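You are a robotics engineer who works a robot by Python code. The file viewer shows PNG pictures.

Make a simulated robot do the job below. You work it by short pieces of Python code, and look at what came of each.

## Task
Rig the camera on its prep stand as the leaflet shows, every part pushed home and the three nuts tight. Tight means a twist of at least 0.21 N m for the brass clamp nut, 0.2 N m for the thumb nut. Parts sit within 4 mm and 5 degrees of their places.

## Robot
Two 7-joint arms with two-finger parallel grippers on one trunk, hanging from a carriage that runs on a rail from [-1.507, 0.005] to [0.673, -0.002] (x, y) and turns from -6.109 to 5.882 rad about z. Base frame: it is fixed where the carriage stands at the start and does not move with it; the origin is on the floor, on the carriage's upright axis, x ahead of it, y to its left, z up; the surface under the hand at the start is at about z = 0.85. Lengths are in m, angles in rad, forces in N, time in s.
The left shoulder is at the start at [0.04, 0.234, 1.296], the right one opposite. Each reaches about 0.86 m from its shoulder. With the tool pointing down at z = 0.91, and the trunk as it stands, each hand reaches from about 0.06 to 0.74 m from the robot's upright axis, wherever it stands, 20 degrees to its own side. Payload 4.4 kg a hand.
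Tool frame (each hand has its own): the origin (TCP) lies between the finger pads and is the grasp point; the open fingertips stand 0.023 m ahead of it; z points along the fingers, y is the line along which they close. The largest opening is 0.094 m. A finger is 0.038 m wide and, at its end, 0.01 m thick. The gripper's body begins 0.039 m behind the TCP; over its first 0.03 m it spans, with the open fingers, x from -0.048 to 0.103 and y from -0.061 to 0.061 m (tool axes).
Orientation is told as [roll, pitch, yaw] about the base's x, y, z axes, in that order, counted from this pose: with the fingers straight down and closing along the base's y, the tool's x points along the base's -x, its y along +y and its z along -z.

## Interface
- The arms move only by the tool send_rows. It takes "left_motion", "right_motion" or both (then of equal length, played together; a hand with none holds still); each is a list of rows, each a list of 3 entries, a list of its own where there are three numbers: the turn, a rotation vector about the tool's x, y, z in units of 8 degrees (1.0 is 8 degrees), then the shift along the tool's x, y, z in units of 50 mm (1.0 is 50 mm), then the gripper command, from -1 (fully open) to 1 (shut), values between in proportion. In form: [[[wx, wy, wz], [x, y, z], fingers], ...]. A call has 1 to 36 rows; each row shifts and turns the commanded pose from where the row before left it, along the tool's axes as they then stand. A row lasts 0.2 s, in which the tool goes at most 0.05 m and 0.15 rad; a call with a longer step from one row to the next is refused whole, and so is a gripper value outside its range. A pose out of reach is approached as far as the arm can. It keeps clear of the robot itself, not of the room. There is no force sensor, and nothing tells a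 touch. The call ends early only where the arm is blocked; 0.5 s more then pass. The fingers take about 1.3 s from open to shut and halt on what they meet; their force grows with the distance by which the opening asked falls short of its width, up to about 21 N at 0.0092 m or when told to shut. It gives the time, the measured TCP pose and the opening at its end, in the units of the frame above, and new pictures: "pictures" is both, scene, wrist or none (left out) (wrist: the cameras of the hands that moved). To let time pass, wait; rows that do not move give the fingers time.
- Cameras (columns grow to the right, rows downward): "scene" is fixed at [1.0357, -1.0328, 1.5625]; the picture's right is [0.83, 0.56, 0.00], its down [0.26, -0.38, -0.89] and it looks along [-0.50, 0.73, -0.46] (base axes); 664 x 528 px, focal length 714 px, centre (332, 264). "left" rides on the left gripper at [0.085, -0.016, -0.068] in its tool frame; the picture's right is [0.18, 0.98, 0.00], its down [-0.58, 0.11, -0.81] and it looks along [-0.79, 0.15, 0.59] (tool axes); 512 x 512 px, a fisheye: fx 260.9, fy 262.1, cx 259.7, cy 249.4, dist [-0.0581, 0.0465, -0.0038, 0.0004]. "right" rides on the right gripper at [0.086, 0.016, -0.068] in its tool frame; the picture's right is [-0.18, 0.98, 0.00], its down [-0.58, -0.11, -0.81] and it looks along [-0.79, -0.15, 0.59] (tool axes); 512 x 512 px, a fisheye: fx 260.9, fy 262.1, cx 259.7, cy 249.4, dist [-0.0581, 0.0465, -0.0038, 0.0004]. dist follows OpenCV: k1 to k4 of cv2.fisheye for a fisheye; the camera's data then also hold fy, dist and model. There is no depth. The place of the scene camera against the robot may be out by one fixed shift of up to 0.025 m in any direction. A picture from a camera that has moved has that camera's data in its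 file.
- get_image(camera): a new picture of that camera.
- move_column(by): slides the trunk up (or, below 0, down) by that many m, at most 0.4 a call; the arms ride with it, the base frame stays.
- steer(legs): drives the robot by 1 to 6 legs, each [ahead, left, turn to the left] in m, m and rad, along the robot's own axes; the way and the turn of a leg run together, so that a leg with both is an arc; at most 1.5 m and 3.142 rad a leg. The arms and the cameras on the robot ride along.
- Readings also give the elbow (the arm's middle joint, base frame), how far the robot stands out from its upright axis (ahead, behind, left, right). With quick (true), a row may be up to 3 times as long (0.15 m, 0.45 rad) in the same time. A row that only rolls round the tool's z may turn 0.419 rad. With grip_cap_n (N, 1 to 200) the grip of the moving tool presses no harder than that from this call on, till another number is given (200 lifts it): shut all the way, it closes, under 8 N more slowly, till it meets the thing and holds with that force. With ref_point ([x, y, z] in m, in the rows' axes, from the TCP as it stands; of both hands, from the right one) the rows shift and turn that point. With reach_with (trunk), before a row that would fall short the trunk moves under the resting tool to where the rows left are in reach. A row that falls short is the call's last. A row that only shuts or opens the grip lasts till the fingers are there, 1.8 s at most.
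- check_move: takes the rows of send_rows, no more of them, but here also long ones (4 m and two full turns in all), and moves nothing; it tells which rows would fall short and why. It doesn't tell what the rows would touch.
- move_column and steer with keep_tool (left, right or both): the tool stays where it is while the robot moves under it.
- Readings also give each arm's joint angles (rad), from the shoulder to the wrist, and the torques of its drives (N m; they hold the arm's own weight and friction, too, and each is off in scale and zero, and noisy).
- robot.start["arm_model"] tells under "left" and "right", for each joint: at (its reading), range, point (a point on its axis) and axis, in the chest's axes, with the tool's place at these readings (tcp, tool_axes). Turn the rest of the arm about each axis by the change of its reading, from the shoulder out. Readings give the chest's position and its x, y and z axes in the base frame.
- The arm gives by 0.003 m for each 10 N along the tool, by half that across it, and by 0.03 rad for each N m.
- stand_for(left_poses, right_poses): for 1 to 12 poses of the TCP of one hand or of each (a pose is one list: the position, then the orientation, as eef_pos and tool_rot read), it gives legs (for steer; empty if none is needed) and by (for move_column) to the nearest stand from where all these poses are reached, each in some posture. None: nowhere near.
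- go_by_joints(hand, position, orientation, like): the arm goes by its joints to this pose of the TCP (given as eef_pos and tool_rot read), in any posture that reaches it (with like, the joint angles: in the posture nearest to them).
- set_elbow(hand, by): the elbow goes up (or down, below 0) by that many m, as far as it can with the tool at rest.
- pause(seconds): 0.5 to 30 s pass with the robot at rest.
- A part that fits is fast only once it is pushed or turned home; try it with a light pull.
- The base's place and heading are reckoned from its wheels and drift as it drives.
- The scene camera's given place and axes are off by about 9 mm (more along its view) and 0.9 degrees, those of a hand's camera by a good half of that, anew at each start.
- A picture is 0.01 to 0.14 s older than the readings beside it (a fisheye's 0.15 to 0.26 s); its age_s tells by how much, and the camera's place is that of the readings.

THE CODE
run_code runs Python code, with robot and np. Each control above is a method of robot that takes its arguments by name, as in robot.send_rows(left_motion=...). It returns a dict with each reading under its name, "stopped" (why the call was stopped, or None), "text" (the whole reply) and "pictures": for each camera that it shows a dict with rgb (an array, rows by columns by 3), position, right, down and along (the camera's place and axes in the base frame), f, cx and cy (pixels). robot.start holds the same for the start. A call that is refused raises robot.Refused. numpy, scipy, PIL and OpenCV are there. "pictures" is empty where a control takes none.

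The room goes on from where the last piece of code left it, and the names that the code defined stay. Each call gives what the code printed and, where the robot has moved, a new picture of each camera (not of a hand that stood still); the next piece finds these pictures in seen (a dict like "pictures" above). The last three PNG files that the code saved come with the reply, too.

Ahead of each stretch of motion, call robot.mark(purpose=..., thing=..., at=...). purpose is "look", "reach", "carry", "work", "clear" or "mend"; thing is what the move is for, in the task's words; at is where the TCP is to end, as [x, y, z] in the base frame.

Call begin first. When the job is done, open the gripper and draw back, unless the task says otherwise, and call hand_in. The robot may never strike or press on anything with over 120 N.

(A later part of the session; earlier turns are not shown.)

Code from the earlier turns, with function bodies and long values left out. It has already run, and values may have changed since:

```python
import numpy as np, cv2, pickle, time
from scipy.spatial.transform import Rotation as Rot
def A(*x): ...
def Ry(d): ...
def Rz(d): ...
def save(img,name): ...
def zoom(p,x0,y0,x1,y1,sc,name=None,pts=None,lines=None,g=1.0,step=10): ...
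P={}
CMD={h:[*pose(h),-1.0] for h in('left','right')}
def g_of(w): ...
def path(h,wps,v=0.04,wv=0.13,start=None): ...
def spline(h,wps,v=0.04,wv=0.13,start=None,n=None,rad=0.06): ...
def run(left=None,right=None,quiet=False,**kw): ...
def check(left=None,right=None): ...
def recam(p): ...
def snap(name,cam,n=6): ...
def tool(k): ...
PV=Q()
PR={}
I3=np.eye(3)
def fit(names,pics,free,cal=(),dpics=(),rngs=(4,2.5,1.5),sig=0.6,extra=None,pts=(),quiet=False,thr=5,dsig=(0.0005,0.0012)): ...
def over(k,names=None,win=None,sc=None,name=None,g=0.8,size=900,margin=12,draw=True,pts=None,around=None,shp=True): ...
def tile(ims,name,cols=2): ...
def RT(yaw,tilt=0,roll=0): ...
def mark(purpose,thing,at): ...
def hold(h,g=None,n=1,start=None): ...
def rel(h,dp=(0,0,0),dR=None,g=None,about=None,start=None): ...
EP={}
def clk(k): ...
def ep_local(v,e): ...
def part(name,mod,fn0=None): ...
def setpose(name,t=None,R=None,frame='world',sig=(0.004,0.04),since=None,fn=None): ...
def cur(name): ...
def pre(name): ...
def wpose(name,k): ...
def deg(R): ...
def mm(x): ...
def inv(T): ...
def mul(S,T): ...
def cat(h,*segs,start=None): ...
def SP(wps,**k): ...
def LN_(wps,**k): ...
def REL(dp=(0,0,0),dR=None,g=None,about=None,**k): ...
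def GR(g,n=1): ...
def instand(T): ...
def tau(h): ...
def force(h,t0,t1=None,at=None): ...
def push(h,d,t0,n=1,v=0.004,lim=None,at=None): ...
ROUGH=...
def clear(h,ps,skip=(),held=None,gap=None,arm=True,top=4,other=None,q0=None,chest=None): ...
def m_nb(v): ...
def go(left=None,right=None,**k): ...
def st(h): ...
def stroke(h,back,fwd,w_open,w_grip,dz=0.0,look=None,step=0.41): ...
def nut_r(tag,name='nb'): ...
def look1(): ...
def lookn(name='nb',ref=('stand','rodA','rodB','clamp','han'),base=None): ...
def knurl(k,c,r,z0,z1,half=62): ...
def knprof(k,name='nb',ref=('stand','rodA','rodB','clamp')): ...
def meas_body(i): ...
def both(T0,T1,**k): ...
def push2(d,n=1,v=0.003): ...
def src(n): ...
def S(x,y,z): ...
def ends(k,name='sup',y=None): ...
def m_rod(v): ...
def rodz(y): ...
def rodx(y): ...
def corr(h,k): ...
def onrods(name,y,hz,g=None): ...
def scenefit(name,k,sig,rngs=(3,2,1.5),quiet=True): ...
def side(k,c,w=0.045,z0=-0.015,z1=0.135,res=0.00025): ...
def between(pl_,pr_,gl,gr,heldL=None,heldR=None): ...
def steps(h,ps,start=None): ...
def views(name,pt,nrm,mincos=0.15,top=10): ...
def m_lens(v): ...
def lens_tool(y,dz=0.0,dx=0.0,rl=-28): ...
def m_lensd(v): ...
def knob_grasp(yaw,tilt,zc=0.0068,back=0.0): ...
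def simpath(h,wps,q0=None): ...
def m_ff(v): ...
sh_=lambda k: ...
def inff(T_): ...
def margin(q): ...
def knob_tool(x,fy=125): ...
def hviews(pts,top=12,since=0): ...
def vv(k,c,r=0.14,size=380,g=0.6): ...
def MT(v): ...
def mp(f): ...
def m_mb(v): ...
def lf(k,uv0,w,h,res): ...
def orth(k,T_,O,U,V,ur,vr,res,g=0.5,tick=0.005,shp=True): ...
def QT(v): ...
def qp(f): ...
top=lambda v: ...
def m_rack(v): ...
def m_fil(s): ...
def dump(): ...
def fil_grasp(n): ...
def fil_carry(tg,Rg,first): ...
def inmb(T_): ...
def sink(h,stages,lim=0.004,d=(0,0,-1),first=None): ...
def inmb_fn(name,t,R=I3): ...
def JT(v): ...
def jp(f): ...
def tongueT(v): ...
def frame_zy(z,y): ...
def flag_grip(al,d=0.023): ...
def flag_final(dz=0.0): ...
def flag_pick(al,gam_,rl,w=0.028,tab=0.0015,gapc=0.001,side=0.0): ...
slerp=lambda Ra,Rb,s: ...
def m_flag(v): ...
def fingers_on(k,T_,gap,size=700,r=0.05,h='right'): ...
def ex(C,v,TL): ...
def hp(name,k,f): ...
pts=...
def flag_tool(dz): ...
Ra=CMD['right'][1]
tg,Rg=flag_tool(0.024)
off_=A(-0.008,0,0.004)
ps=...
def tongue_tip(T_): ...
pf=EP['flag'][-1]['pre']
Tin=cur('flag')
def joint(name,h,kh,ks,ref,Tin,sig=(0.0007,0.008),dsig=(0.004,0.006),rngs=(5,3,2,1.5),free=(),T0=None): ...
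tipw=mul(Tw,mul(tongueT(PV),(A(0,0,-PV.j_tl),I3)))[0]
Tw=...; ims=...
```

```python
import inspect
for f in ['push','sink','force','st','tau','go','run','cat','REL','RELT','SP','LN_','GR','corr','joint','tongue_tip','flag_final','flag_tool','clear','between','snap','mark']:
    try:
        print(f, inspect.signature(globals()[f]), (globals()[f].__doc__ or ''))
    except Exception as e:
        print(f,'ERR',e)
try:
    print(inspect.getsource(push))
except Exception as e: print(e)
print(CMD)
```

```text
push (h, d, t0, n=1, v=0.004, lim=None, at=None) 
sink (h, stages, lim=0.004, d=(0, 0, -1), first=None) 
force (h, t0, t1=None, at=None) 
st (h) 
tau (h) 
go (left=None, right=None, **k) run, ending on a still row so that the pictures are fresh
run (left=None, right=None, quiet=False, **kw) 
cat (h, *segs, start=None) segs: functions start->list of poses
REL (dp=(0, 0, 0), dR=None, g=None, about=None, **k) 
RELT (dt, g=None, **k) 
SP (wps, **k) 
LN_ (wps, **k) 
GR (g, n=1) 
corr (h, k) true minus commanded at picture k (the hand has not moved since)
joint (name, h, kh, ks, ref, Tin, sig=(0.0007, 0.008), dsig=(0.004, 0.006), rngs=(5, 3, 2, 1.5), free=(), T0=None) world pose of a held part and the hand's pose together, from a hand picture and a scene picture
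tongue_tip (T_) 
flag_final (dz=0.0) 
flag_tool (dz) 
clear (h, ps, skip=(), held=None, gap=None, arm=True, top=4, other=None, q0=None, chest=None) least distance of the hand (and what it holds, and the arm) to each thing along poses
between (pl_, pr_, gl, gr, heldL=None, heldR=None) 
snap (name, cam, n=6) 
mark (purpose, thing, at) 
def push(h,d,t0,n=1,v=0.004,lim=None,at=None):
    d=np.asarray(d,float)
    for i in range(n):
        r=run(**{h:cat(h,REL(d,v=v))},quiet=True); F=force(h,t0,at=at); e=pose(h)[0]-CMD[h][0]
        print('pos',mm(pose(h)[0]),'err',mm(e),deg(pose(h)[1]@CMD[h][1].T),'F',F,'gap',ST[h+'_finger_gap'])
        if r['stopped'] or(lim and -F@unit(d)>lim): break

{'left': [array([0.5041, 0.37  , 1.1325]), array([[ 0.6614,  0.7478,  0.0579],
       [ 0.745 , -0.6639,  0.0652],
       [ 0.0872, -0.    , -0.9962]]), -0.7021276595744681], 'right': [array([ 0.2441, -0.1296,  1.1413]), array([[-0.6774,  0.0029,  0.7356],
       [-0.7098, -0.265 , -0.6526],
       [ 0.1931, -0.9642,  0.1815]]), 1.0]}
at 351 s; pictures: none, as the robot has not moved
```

```python
h='right'
mark('carry','flag',CMD[h][0]+A(0,0,-0.016))
t0=tau(h)
ok=sink(h,[(0.005,0.01),(0.004,0.008),(0.004,0.008)],lim=0.003)
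print(ok)
snap('r88','right'); snap('s61','scene')
print(tongue_tip(mul(tool('r88'),Tin)))
save(tile([over('r88',['mb','flag'],size=700,g=0.6), over('s61',['mb','flag'],around=(cur('flag')[0],0.1),size=700,g=0.6)]),'a.png')
```

```text
z [ 244.5 -130.4 1138.2] err [ 0.4 -0.8  1.9] [-0.03 -0.14 -0.37] F [-0.6 -0.6  1.7] q7 0.115 tau7 -0.02 gap 0.0018 t 351.4
z [ 243.7 -130.5 1134.9] err [-0.4 -0.9  2.6] [-0.03  0.02 -0.39] F [-1.9 -1.2  1.9] q7 0.124 tau7 0.06 gap 0.0018 t 351.9
z [ 244.5 -130.6 1129.7] err [ 0.4 -1.   1.4] [-0.03 -0.14 -0.37] F [-1.7 -0.2  2.6] q7 0.138 tau7 -0.06 gap 0.0018 t 352.3
True
(array([ -1.4,   0.2, -10. ]), array([ 0.14, -0.51,  0.12]))
Traceback (most recent call last):
  File "code205", line 8, in <module>
    save(tile([over('r88',['mb','flag'],size=700,g=0.6), over('s61',['mb','flag'],around=(cur('flag')[0],0.1),size=700,g=0.6)]),'a.png')
         ~~~~^^^^^^^^^^^^^^^^^^^^^^^^^^^^^^^^^^^^^^^^^^^^^^^^^^^^^^^^^^^^^^^^^^^^^^^^^^^^^^^^^^^^^^^^^^^^^^^^^^^^^^^^^^^^^^^^^^
TypeError: tile() missing 1 required positional argument: 'name'
at 352 s; pictures: scene, right
```

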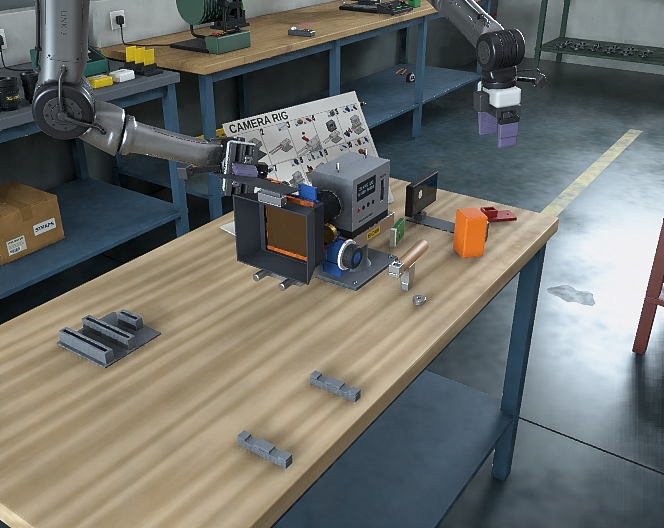

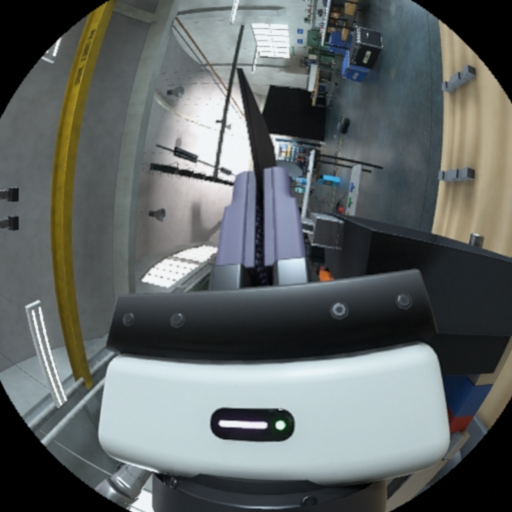

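```python
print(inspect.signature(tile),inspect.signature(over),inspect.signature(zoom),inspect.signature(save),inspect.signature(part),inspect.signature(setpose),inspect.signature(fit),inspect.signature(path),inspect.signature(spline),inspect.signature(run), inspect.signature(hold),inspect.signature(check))
tile([over('r88',['mb','flag'],size=700,g=0.6), over('s61',['mb','flag'],around=(cur('flag')[0],0.1),size=700,g=0.6)],'a.png')
for dz in (0.005,0.003,0.002,0.001,0):
    t,R=flag_tool(dz)[:2]; clear('right',[(t,R,1.0)],skip=('flag',),gap=0.002,arm=False)
print(mm(flag_tool(0)[0]), mm(tool('r88')[0]))
```

```text
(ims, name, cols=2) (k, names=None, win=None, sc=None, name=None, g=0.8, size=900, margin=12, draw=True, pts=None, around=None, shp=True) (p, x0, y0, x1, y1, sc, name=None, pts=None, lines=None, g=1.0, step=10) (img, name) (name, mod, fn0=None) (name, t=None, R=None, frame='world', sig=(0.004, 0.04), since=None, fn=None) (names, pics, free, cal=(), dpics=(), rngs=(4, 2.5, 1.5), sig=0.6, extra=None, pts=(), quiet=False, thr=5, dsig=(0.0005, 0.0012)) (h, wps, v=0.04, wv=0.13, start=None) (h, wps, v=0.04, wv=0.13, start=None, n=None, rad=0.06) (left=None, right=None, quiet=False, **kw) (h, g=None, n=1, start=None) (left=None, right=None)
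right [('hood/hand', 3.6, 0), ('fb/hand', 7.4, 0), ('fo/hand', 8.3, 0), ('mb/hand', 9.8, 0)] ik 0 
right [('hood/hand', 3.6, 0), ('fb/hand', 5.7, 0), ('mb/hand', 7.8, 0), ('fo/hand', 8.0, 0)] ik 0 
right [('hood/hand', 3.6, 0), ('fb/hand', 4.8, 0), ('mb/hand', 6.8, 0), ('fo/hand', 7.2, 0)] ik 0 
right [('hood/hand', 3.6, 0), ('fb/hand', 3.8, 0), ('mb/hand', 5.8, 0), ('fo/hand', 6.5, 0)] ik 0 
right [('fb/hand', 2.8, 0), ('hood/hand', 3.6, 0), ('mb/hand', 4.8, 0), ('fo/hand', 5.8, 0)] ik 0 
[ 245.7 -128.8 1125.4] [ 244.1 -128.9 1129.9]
at 352 s; pictures: a.png
```

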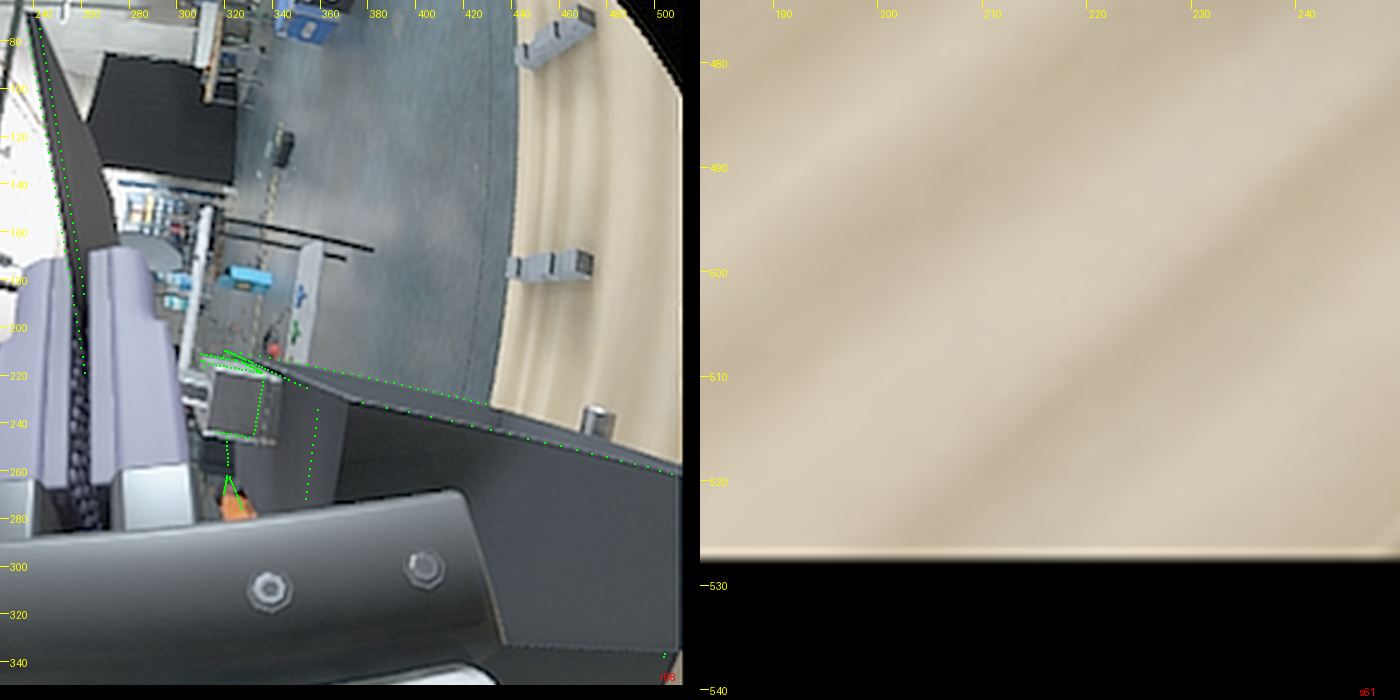

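```python
mark('work','flag',CMD[h][0]+A(0,0,-0.007))
run(right=cat(h,REL((0.0008,0,-0.003),v=0.008)),quiet=True); st(h)
push(h,(0,0,-0.0015),t0,n=4,v=0.006,lim=8)
snap('r89','right'); snap('s62','scene')
print(tongue_tip(mul(tool('r89'),Tin)))
c=wpose('flag','s62')[0]
tile([over('r89',['mb','flag'],win=(280,180,380,280),size=700,g=0.6), over('s62',['mb','flag'],around=(c,0.1),size=700,g=0.6)],'a.png')
```

```text
z [ 245.7 -130.8 1127. ] err [ 0.8 -1.2  1.7] [-0.02 -0.3  -0.11] F [-1.7  0.2  5. ] q7 0.15 tau7 -0.04 gap 0.0018 t 352.8
pos [ 243.5 -130.1 1125.9] err [-1.4 -0.5  2.1] [-0.18 -0.54 -0.17] F [-2.8 -0.8  6.2] gap 0.0018
pos [ 244.5 -130.8 1126.1] err [-0.4 -1.2  3.8] [-0.21 -0.66 -0.21] F [-4.9 -1.5 13.2] gap 0.0018
(array([ -0.6,  -0.9, -13.4]), array([-0.05, -1.06,  0.23]))
at 354 s; pictures: scene, right, a.png
```

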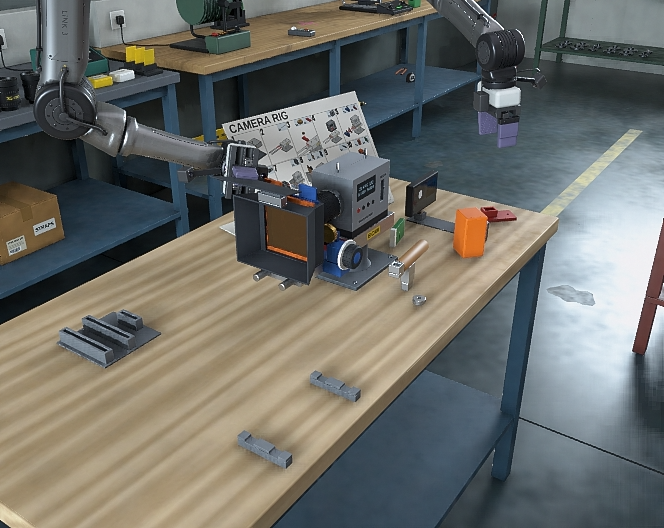

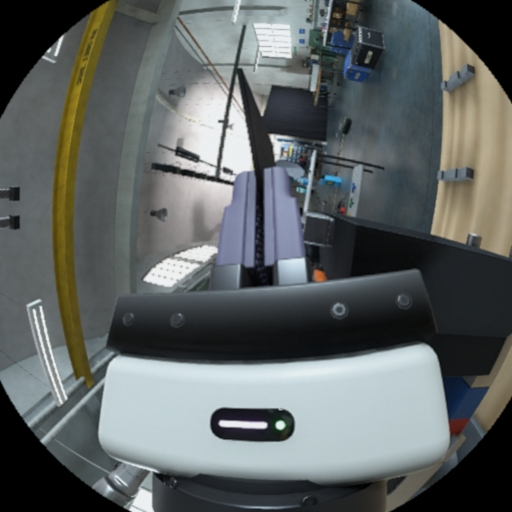

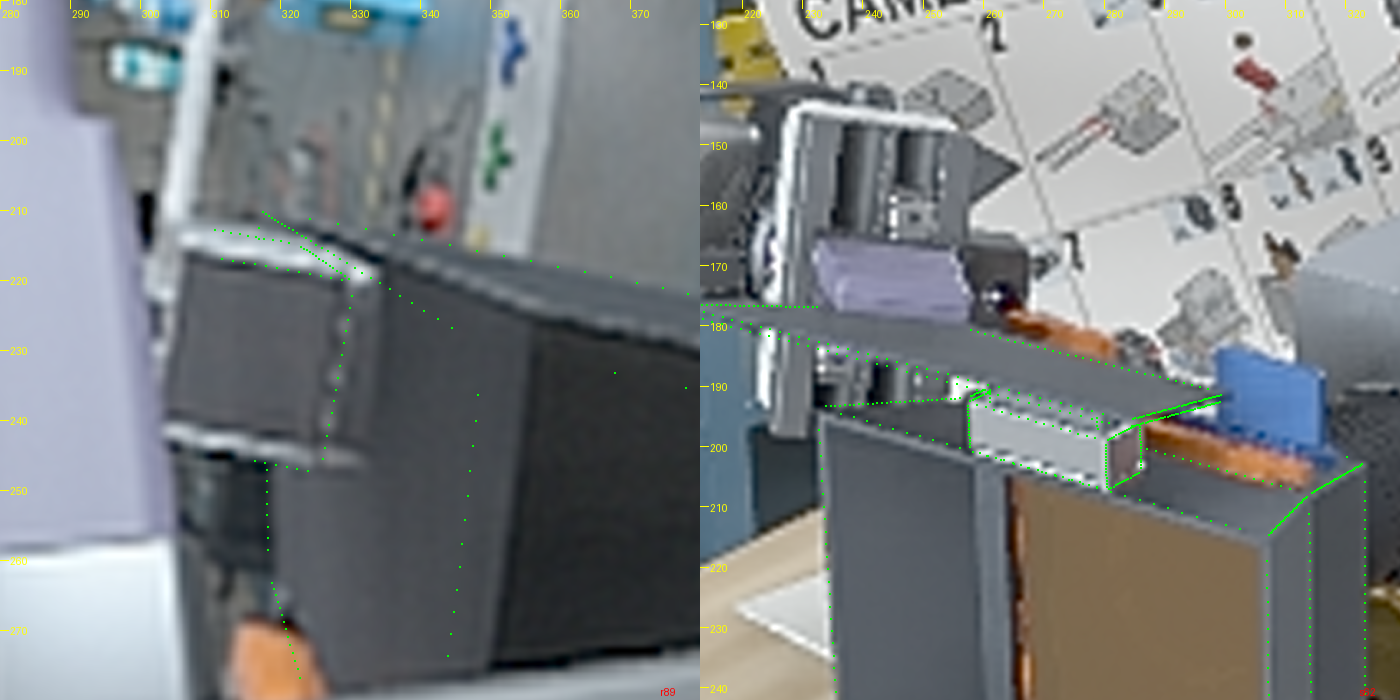

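```python
print(mm(A(PV.j_tl,PV.m_sz0,PV.m_sz1)))
Tw,ims=joint('flag','right','r89','s62',['mb'],Tin,sig=(0.0015,0.02))
print(tongue_tip(Tw))
tile(ims,'a.png')
Tm=cur('mb')
tile([orth('s62',Tm,(0,-0.096,0),(1,0,0),(0,0,-1),(-0.05,0.05),(-0.22,-0.15),0.00015),orth('r89',Tm,(-0.0225,0,0),(0,-1,0),(0,0,-1),(0.06,0.12),(-0.21,-0.16),0.0001)],'b.png')
```

```text
[ 32.5 162.6 177.5]
flag2_x=2.7(1.1) flag2_y=1.0(1.1) flag2_z=0.8(0.6) flag2_rx=8.0(5.5) flag2_ry=17.8(4.7) flag2_rz=-10.2(11.8)
r89 [  2.4   2.    1.6   0.8   6.4 -11.8]; n {'r89': 74, 's62': 204} rms 0.5
(array([  1.4,   0.3, -12.6]), array([ 0.41, -0.05, -0.36]))
at 354 s; pictures: a.png, b.png
```

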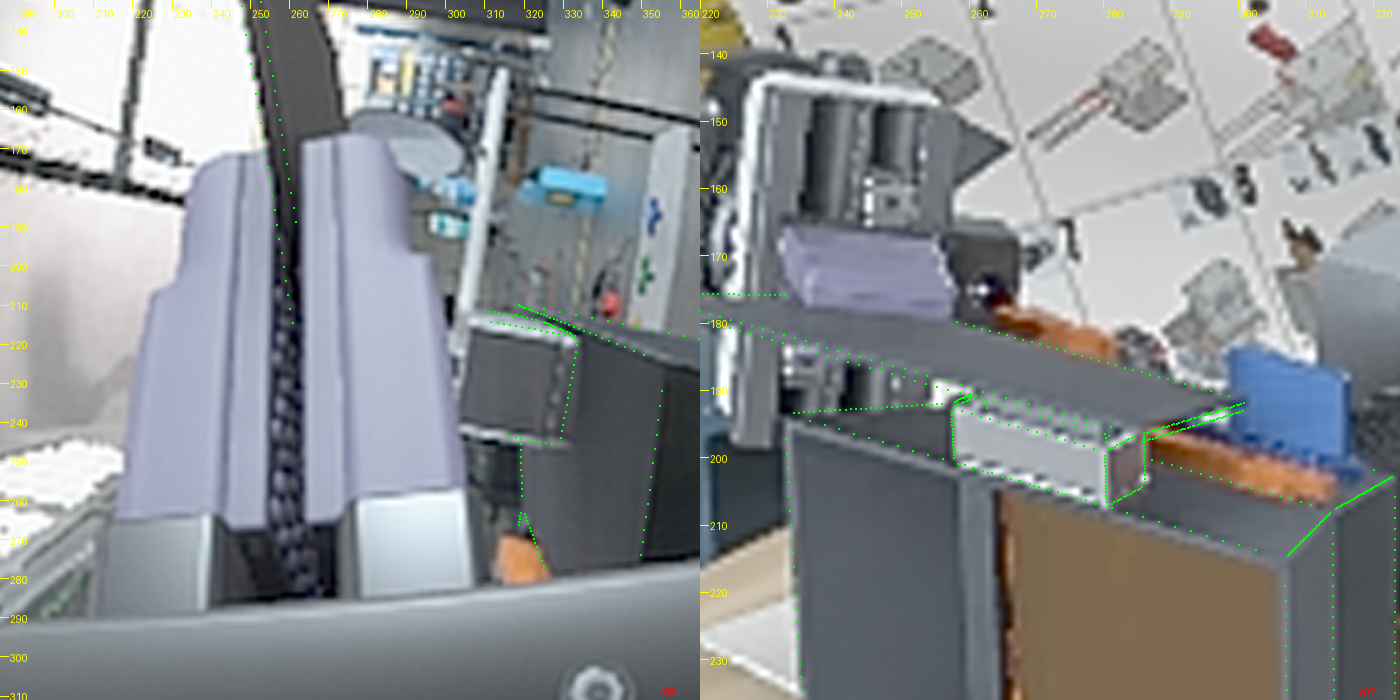

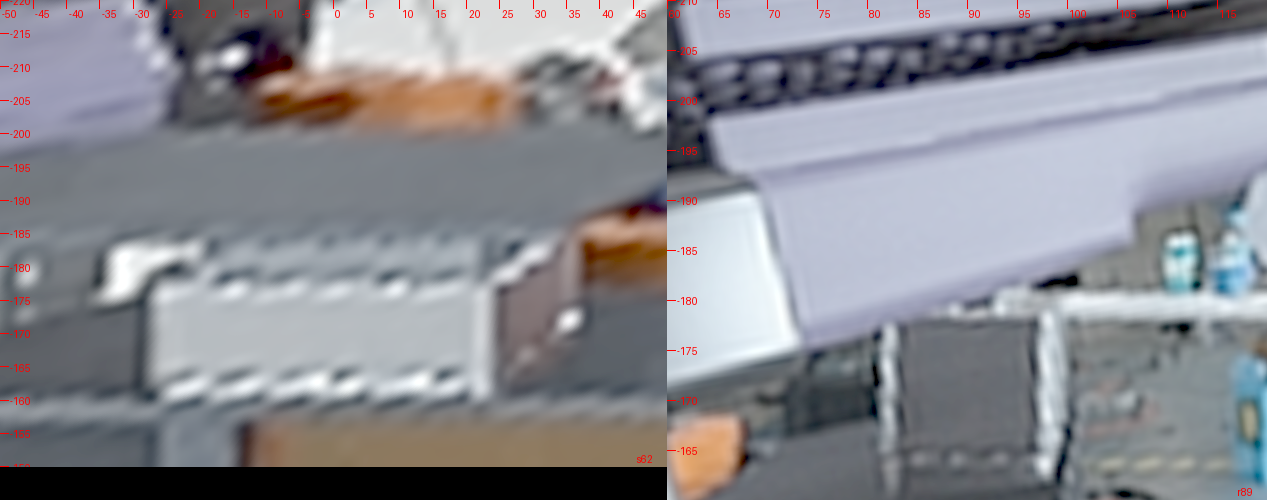

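```python
tg=mul(Tw,mul(tongueT(PV),(A(0,0,-0.025),I3)))[0]
run(right=cat(h,REL((0.0005,0,-0.0012),Ry(0.8),v=0.004)),quiet=True); st(h); print(force(h,t0,at=tg))
push(h,(0,0,-0.001),t0,n=2,v=0.004,lim=19,at=tg)
snap('r90','right'); snap('s63','scene')
Tw2,ims=joint('flag','right','r90','s63',['mb'],Tin,sig=(0.0015,0.02))
print(tongue_tip(Tw2), tongue_tip(mul(tool('r90'),Tin)))
tile([orth(k,Tm,(0,-0.096,0),(1,0,0),(0,0,-1),(-0.05,0.05),(-0.22,-0.15),0.00015) for k in('s62','s63')]+[orth(k,Tm,(-0.0225,0,0),(0,-1,0),(0,0,-1),(0.06,0.12),(-0.21,-0.16),0.0001) for k in ('r89','r90')],'b.png')
```

```text
z [ 244.9 -131.2 1126. ] err [-0.5 -1.6  4.9] [ 0.01 -1.06 -0.18] F [-5.6 -2.7 18.2] q7 0.154 tau7 -0.26 gap 0.0018 t 354.2
[-5.2 -2.  14.1]
pos [ 245.1 -132.3 1124.9] err [-0.3 -2.7  4.8] [-0.02 -1.18 -0.16] F [-6.3 -2.3 16.6] gap 0.0018
pos [ 245.1 -132.3 1124.9] err [-0.3 -2.7  5.8] [-0.02 -1.18 -0.16] F [-6.1 -2.  16.6] gap 0.0018
flag2_x=2.0(1.1) flag2_y=1.4(1.1) flag2_z=1.3(0.6) flag2_rx=5.8(5.5) flag2_ry=6.1(4.9) flag2_rz=-8.4(12.8)
r90 [  1.8   2.4   1.5   2.7   2.2 -10.9]; n {'r90': 67, 's63': 199} rms 0.56
(array([  1.5,  -0. , -13. ]), array([ 0.43, -0.38, -0.18])) (array([  1.4,   0.2, -12.9]), array([ 0.26, -0.6 , -0.32]))
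at 355 s; pictures: scene, b.png
```

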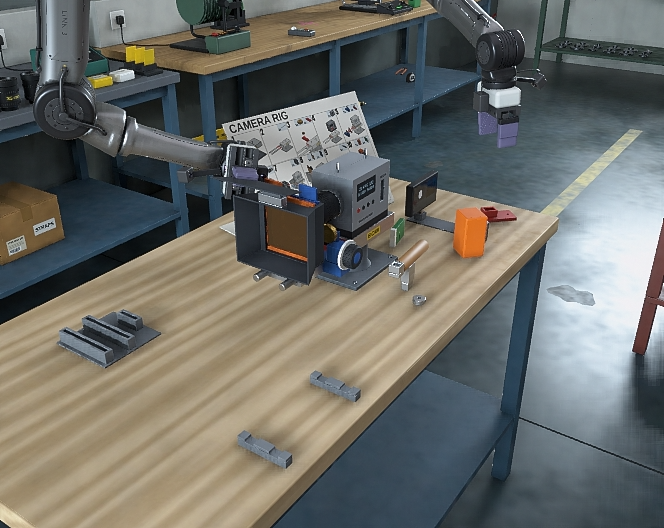

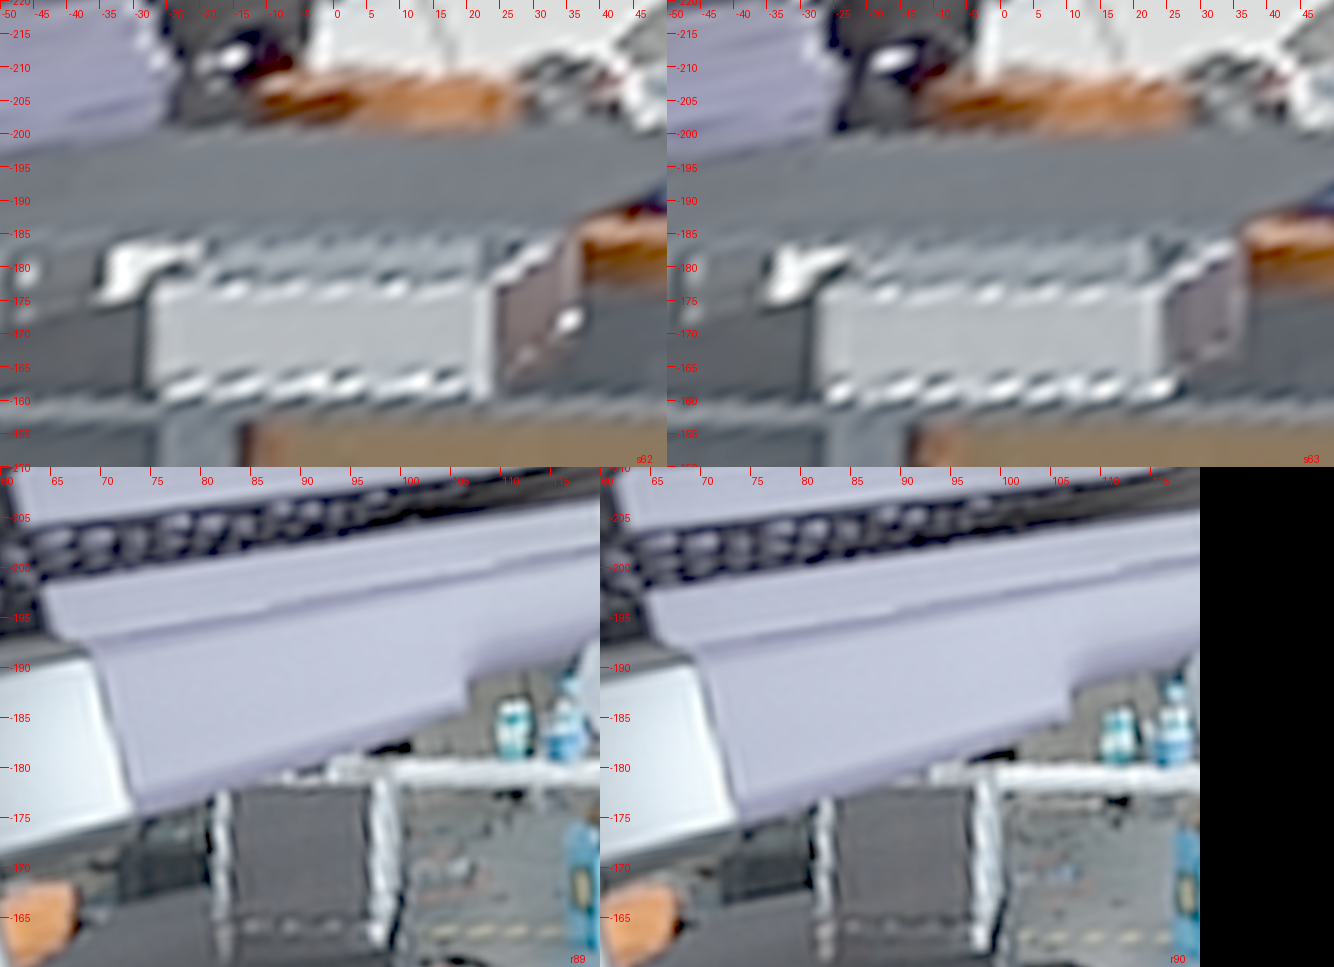

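```python
run(right=cat(h,REL((-0.0005,0,0.0045),Ry(-0.8),v=0.008)),quiet=True); st(h)
push(h,(0,0,0.0015),t0,n=2,v=0.005,lim=5,at=tg)
snap('r91','right'); snap('s64','scene')
Tw3,ims=joint('flag','right','r91','s64',['mb'],Tin,sig=(0.0015,0.02))
print(tongue_tip(Tw3), tongue_tip(mul(tool('r91'),Tin)))
tile([orth(k,Tm,(0,-0.096,0),(1,0,0),(0,0,-1),(-0.05,0.05),(-0.22,-0.15),0.00015) for k in('s63','s64')]+[orth(k,Tm,(-0.0225,0,0),(0,-1,0),(0,0,-1),(0.06,0.12),(-0.21,-0.16),0.0001) for k in ('r90','r91')],'b.png')
```

```text
z [ 245.4 -131.  1125.3] err [ 0.5 -1.4  1.7] [-0.1  -0.46 -0.2 ] F [-3.8 -2.5 11.4] q7 0.154 tau7 -0.19 gap 0.0018 t 355.3
pos [ 245.7 -130.9 1125.8] err [ 0.8 -1.3  0.7] [-0.15 -0.18 -0.11] F [-3.5 -0.3  6.2] gap 0.0018
pos [ 244.2 -129.3 1125.8] err [-0.7  0.3 -0.8] [ 0.    0.14 -0.01] F [-1.4  0.3  2.1] gap 0.0017
flag2_x=2.5(1.1) flag2_y=-0.3(1.1) flag2_z=1.6(0.6) flag2_rx=5.6(5.7) flag2_ry=8.0(4.9) flag2_rz=-12.3(12.6)
r91 [  2.4   0.6   1.8   0.4   1.5 -15.8]; n {'r91': 72, 's64': 199} rms 0.53
(array([  1.2,   0.6, -12.4]), array([ 0.45,  0.25, -0.29])) (array([  1.2,   0.4, -12.3]), array([ 0.15, -0.12, -0.49]))
at 356 s; pictures: scene, b.png
```

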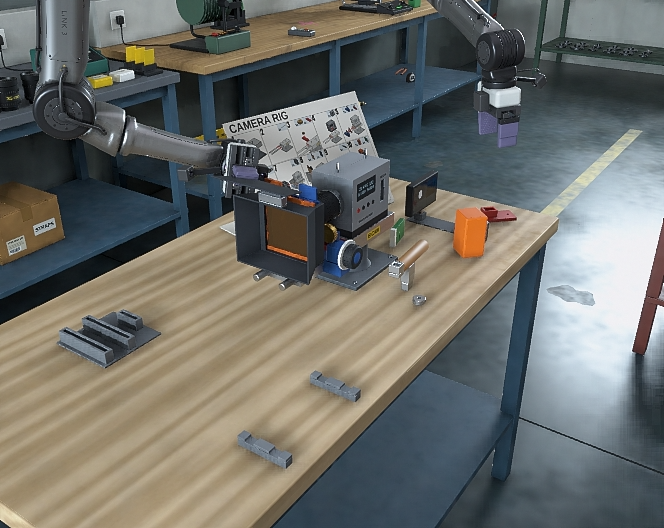

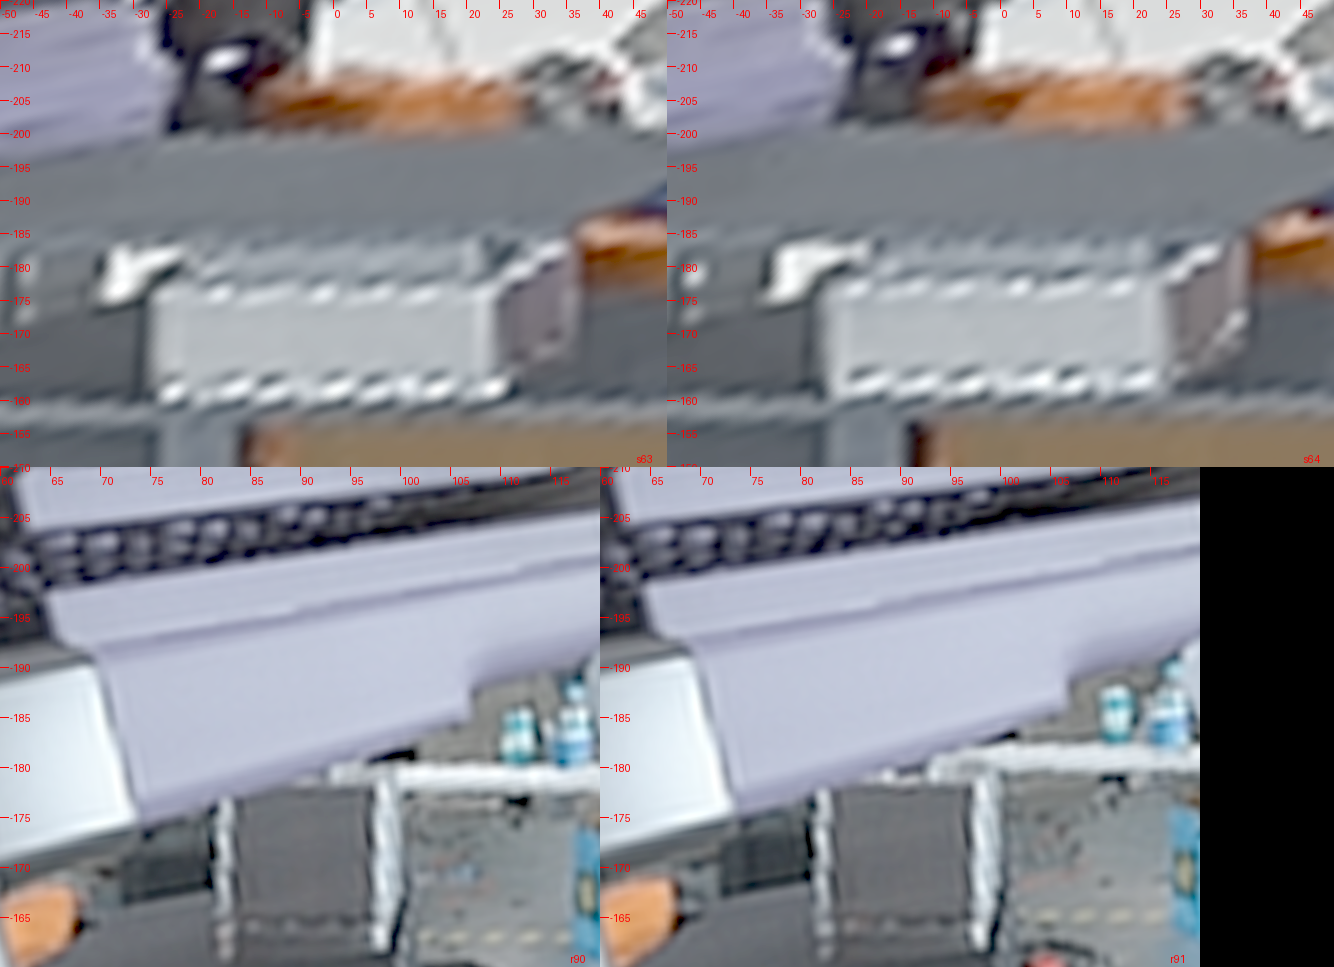

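```python
push(h,(0,0,0.0015),t0,n=2,v=0.005,lim=5,at=tg)
snap('r92','right'); snap('s65','scene')
Tw3,ims=joint('flag','right','r92','s65',['mb'],Tin,sig=(0.0015,0.02))
print(tongue_tip(Tw3), tongue_tip(mul(tool('r92'),Tin)))
tile([orth(k,Tm,(0,-0.096,0),(1,0,0),(0,0,-1),(-0.05,0.05),(-0.22,-0.15),0.00015) for k in('s64','s65')]+[orth(k,Tm,(-0.0225,0,0),(0,-1,0),(0,0,-1),(0.06,0.12),(-0.21,-0.16),0.0001) for k in ('r91','r92')],'b.png')
```

```text
pos [ 244.9 -129.4 1128.8] err [-0.   0.2  0.7] [-0.17  0.62 -0.05] F [-0.4 -0.9 -1.4] gap 0.0017
pos [ 244.5 -129.8 1128.9] err [-0.4 -0.2 -0.7] [-0.03  1.11 -0.09] F [-0.7  0.5 -4.2] gap 0.0017
flag2_x=1.7(1.2) flag2_y=-0.3(1.2) flag2_z=0.5(0.6) flag2_rx=7.0(5.6) flag2_ry=13.3(6.0) flag2_rz=-17.6(13.1)
r92 [  1.3   0.3   1.3   1.9   4.1 -10.4]; n {'r92': 68, 's65': 202} rms 0.45
(array([  0.2,   0.8, -11.3]), array([ 0.56,  1.44, -0.62])) (array([  0.1,   0.5, -10.8]), array([ 0.27,  0.92, -0.21]))
at 357 s; pictures: scene, b.png
```

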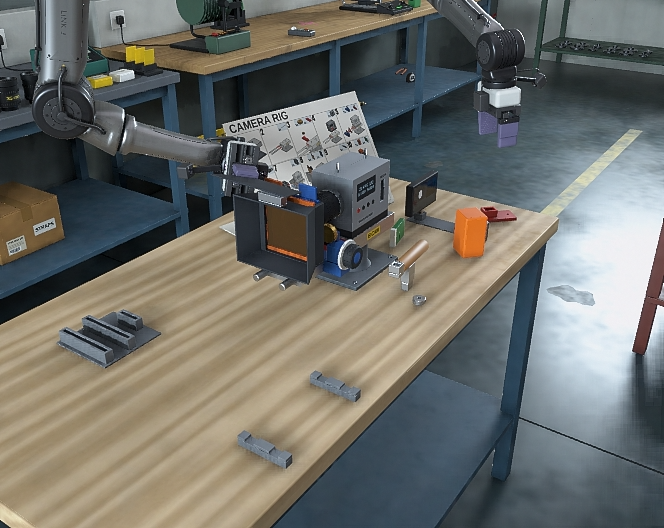

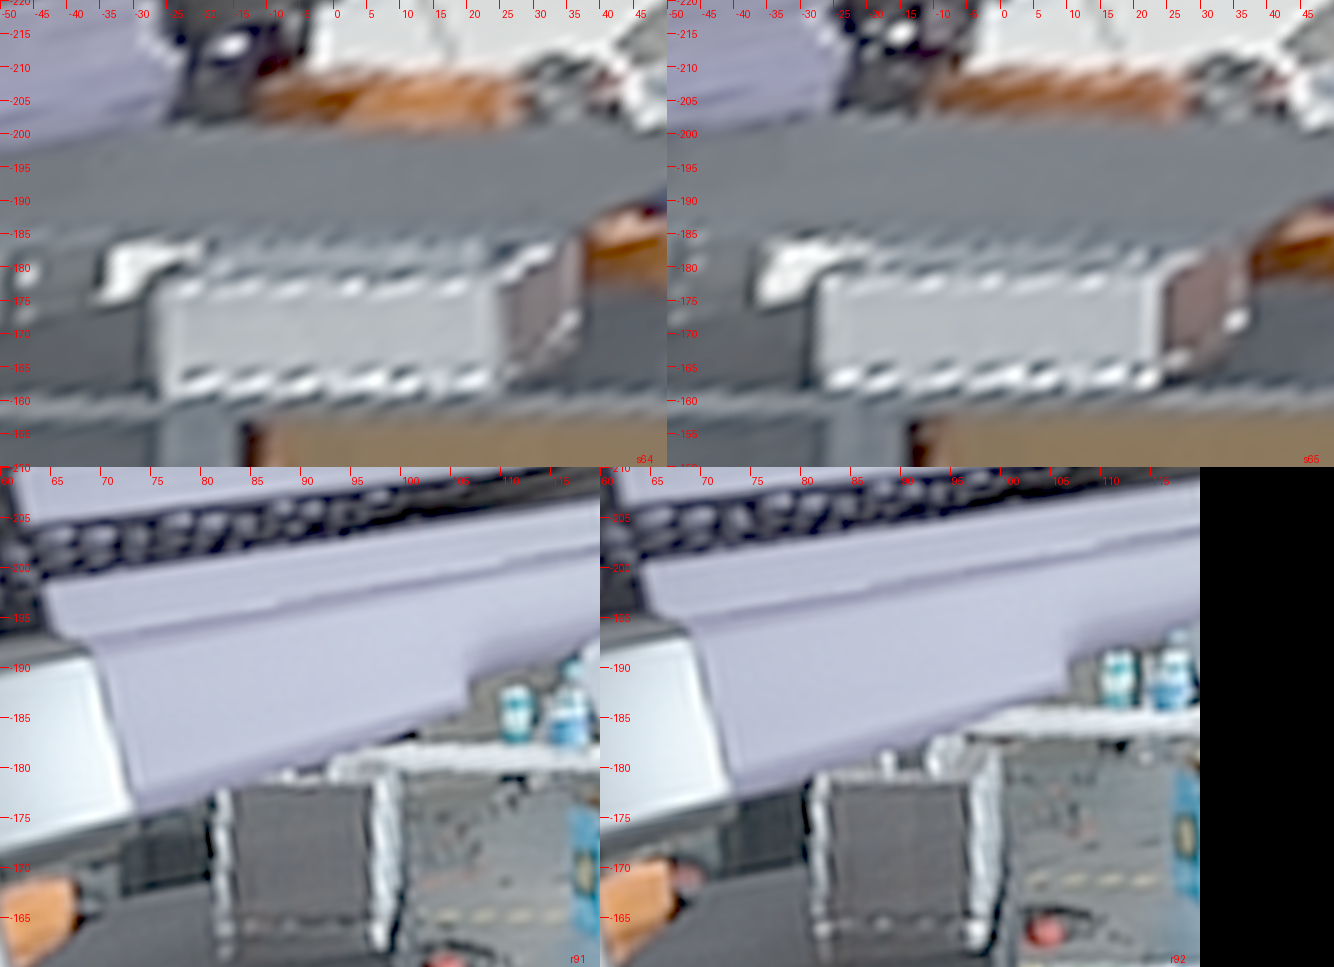

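```python
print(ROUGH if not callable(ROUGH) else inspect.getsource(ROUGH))
for n in ['bat','han','card','n1','n2','top','body']:
    t,R=cur(n); print(n,mm(t),deg(R))
print(list(P.keys()))
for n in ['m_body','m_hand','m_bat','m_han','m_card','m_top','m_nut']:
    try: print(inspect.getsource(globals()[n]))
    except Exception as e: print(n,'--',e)
```

```text
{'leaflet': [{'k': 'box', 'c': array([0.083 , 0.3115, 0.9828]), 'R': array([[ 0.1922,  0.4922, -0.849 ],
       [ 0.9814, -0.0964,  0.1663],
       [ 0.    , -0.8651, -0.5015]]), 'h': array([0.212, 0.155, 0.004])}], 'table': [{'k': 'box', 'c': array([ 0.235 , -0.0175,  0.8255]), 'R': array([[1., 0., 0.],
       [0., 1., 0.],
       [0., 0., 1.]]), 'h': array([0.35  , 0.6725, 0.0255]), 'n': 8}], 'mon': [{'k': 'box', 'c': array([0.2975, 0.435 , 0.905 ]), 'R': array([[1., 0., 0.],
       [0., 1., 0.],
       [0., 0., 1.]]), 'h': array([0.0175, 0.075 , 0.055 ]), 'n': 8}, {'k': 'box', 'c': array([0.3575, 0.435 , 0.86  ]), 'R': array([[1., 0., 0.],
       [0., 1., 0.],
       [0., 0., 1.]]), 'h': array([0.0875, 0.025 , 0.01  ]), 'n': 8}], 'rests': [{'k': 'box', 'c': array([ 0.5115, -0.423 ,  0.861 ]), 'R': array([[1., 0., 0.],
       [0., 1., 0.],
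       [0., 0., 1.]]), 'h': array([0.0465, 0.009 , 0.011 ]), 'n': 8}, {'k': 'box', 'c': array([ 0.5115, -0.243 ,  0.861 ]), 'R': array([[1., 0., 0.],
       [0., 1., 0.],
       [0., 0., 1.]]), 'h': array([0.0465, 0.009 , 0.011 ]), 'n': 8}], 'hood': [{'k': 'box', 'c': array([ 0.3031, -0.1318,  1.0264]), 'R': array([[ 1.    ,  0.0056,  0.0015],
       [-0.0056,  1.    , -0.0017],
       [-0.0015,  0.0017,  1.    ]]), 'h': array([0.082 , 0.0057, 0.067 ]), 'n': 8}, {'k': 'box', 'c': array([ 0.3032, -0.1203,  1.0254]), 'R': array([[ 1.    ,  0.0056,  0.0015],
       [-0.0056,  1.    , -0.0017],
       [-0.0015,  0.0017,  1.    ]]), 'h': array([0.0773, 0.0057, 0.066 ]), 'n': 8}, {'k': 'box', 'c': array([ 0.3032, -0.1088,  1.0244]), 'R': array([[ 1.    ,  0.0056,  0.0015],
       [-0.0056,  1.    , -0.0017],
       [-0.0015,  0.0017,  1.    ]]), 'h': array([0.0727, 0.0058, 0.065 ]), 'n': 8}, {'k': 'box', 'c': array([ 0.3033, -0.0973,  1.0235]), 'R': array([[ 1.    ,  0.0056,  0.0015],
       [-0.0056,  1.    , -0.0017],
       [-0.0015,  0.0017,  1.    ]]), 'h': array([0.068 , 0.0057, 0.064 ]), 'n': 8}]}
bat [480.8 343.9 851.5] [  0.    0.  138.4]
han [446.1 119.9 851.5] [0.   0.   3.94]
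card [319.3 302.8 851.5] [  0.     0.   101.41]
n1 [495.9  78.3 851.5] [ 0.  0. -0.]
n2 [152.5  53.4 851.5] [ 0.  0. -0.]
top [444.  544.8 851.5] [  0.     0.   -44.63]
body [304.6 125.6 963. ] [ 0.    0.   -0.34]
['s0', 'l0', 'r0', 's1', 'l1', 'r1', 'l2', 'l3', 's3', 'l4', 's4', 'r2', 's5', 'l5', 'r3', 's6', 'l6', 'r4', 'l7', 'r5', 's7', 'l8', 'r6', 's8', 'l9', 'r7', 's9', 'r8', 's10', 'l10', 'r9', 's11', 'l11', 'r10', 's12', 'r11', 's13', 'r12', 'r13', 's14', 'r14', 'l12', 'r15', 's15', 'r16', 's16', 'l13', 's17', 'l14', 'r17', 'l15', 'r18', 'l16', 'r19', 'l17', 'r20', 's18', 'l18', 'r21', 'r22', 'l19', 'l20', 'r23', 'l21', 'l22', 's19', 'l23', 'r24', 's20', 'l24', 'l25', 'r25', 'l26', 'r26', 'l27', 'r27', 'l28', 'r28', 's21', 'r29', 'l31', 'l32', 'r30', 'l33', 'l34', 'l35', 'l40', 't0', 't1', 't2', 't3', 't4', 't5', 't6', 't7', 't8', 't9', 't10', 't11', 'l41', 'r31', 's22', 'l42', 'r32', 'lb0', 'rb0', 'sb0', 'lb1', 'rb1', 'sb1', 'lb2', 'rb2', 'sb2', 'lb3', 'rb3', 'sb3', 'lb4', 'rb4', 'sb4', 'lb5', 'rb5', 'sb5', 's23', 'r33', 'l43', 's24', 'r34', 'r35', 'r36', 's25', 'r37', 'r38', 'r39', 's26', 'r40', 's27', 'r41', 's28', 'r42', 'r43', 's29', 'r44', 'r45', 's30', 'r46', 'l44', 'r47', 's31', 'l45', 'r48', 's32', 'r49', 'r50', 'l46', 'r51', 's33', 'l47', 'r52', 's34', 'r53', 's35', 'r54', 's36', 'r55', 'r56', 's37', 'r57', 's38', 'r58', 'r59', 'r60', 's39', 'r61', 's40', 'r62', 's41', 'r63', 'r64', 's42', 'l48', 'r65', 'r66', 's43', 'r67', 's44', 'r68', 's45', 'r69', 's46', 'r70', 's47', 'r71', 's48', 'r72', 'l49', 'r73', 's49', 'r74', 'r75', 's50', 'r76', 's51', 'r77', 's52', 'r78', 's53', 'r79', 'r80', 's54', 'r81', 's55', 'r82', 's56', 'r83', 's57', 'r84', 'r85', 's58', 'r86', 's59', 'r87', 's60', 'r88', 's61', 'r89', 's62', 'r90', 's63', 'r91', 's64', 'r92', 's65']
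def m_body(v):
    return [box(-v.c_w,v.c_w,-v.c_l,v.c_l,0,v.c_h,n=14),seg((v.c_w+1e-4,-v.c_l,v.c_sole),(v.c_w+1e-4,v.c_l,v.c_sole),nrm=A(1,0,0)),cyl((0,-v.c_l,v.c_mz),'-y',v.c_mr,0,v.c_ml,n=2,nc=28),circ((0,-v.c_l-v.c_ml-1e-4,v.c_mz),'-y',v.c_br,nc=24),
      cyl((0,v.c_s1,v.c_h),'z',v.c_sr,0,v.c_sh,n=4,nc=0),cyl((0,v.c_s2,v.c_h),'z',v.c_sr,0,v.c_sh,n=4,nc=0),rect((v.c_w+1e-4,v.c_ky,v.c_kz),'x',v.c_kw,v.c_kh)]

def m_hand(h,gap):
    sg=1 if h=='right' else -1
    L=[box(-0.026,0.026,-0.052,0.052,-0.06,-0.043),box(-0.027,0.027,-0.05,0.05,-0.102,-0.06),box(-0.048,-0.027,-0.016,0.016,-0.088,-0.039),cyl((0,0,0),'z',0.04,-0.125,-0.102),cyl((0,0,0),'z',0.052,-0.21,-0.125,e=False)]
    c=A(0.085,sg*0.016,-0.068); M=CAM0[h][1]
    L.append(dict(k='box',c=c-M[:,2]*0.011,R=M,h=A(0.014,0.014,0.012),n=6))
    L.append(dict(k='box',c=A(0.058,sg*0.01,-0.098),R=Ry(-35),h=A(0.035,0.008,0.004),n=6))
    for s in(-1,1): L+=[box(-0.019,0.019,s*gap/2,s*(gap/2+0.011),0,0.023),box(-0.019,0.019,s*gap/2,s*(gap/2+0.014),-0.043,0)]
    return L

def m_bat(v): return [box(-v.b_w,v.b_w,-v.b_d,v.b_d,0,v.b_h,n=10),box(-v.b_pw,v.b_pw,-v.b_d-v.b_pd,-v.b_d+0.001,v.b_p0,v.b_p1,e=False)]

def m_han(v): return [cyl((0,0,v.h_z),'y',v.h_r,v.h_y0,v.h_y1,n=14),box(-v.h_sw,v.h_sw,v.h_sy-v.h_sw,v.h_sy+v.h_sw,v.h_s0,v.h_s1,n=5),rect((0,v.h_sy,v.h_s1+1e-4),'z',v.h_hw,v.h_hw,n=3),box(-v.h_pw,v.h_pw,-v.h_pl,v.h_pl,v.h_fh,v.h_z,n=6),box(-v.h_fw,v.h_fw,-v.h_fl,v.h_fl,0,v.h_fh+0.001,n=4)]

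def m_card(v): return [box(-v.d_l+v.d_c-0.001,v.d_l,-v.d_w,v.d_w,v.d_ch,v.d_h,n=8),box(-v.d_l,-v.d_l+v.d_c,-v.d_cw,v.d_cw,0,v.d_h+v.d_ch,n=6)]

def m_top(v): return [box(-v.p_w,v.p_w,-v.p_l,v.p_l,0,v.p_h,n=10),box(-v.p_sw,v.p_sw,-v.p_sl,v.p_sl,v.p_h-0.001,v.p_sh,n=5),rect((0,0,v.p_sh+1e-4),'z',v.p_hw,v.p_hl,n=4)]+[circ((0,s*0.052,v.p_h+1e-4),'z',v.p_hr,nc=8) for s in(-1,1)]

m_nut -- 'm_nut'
at 357 s; pictures: none, as the robot has not moved
```

```python
h='right'
Tf=flag_final(0.002); 
setpose('flag',*Tf,sig=(0.001,0.01))
s0=rel(h,(0,0,-0.005))
p1=cat(h,REL((0,0,-0.005),v=0.01),GR(g_of(0.012)))
t,R,g=p1[-1]; zt=R[:,2]
w1=[t-zt*0.045,R,g_of(0.012)]
w2=[t-zt*0.09+A(-0.005,-0.005,0.02),slerp(R,RT(60,0),0.3),g_of(0.025)]
w3=[A(0.125,-0.06,1.16),RT(60,0),g_of(0.05)]
p2=cat(h,SP([w1,w2,w3],v=0.03,wv=0.13),start=p1[-1])
print(len(p2),steps(h,p2,p1[-1]))
clear(h,p1+p2[:3],skip=('flag',),top=5)
clear(h,p2[2:],top=6)
check(right=p1+p2)
```

```text
15 [0.13  0.029]
right [('fb/hand', 2.2, 0), ('hood/hand', 3.9, 0), ('mb/hand', 4.3, 0), ('fo/hand', 5.6, 0), ('lens/hand', 56.5, 0)] ik 0.0 [-0.4   0.07 -0.91  1.55 -1.8  -1.68  0.12]
right [('hood/hand', 10.6, 0), ('mb/hand', 19.5, 0), ('fo/hand', 26.8, 0), ('fb/hand', 33.1, 0), ('flag/hand', 36.6, 0), ('leaflet/hand', 68.2, 1)] ik 0.0 [-0.64 -0.02 -0.62  2.31 -0.38 -1.76 -0.61]
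every row is in reach
at 357 s; pictures: scene
```

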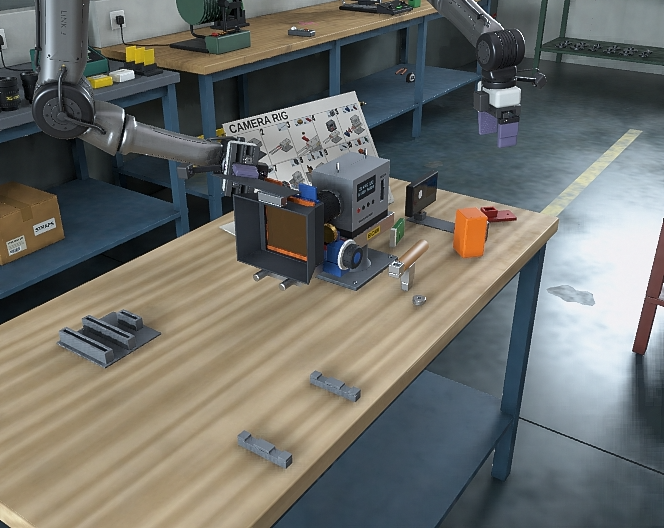

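```python
g1=g_of(0.013)
p1=cat(h,REL((0,0,-0.005),v=0.01),GR(g1))
t,R,g=p1[-1]
w0=[t-zt*0.012+A(0,0,0.002),R,g1]
w1=[t-zt*0.045+A(0,0,0.003),R,g1]
fine=cat(h,LN_([w0,w1],v=0.004),start=p1[-1])
clear(h,fine,skip=(),top=6,arm=False)
p2=cat(h,LN_([w0],v=0.013),SP([w1,w2,w3],v=0.03,wv=0.13),start=p1[-1])
mark('work','flag',p1[-1][0]); run(right=p1[:-1],quiet=True); st(h)
mark('clear','flag',w3[0]); run(right=p1[-1:],quiet=True); st(h)
go(right=p2)
snap('r93','right'); snap('s66','scene')
Tf2=scenefit('flag','s66',(0.002,0.02)); print(tongue_tip(Tf2))
tile([over('s66',['mb','flag'],around=(Tf[0],0.1),size=700,g=0.6,draw=False),over('s66',['mb','flag'],around=(Tf[0],0.1),size=700,g=0.6)],'a.png')
```

```text
right [('flag/hand', 3.4, 0), ('fb/hand', 3.7, 0), ('mb/hand', 5.1, 0), ('hood/hand', 6.9, 0), ('fo/hand', 9.1, 0), ('lens/hand', 57.8, 0)] ik 0 
z [ 245.2 -129.9 1126.2] err [ 0.3 -0.3  1.6] [-0.03 -0.06 -0.15] F [-2.9 -1.3  4.9] q7 0.147 tau7 -0.01 gap 0.0017 t 357.9
z [ 246.2 -129.  1125.1] err [1.3 0.6 0.5] [ 0.32  0.15 -0.22] F [-0.2  0.   1.8] q7 0.148 tau7 -0.01 gap 0.013 t 358.7
t 362.4 chest [0.0004, -0.0002, 1.6055]
right pos [ 0.1248 -0.0612  1.1607] err mm [-0.2 -1.2  0.7] deg [ 0.28 -0.09  0.16] gap 0.0494 
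   q [-0.668, -0.047, -0.599, 2.316, -0.391, -1.738, -0.653] tau [-4.6, -2.46, -3.31, 6.16, -0.05, 0.01, 0.03] elbow [-0.1691, -0.2007, 1.2966]
(array([ -0.1,   0.2, -12.3]), array([-0.22,  0.16,  0.46]))
at 362 s; pictures: scene, right, a.png
```

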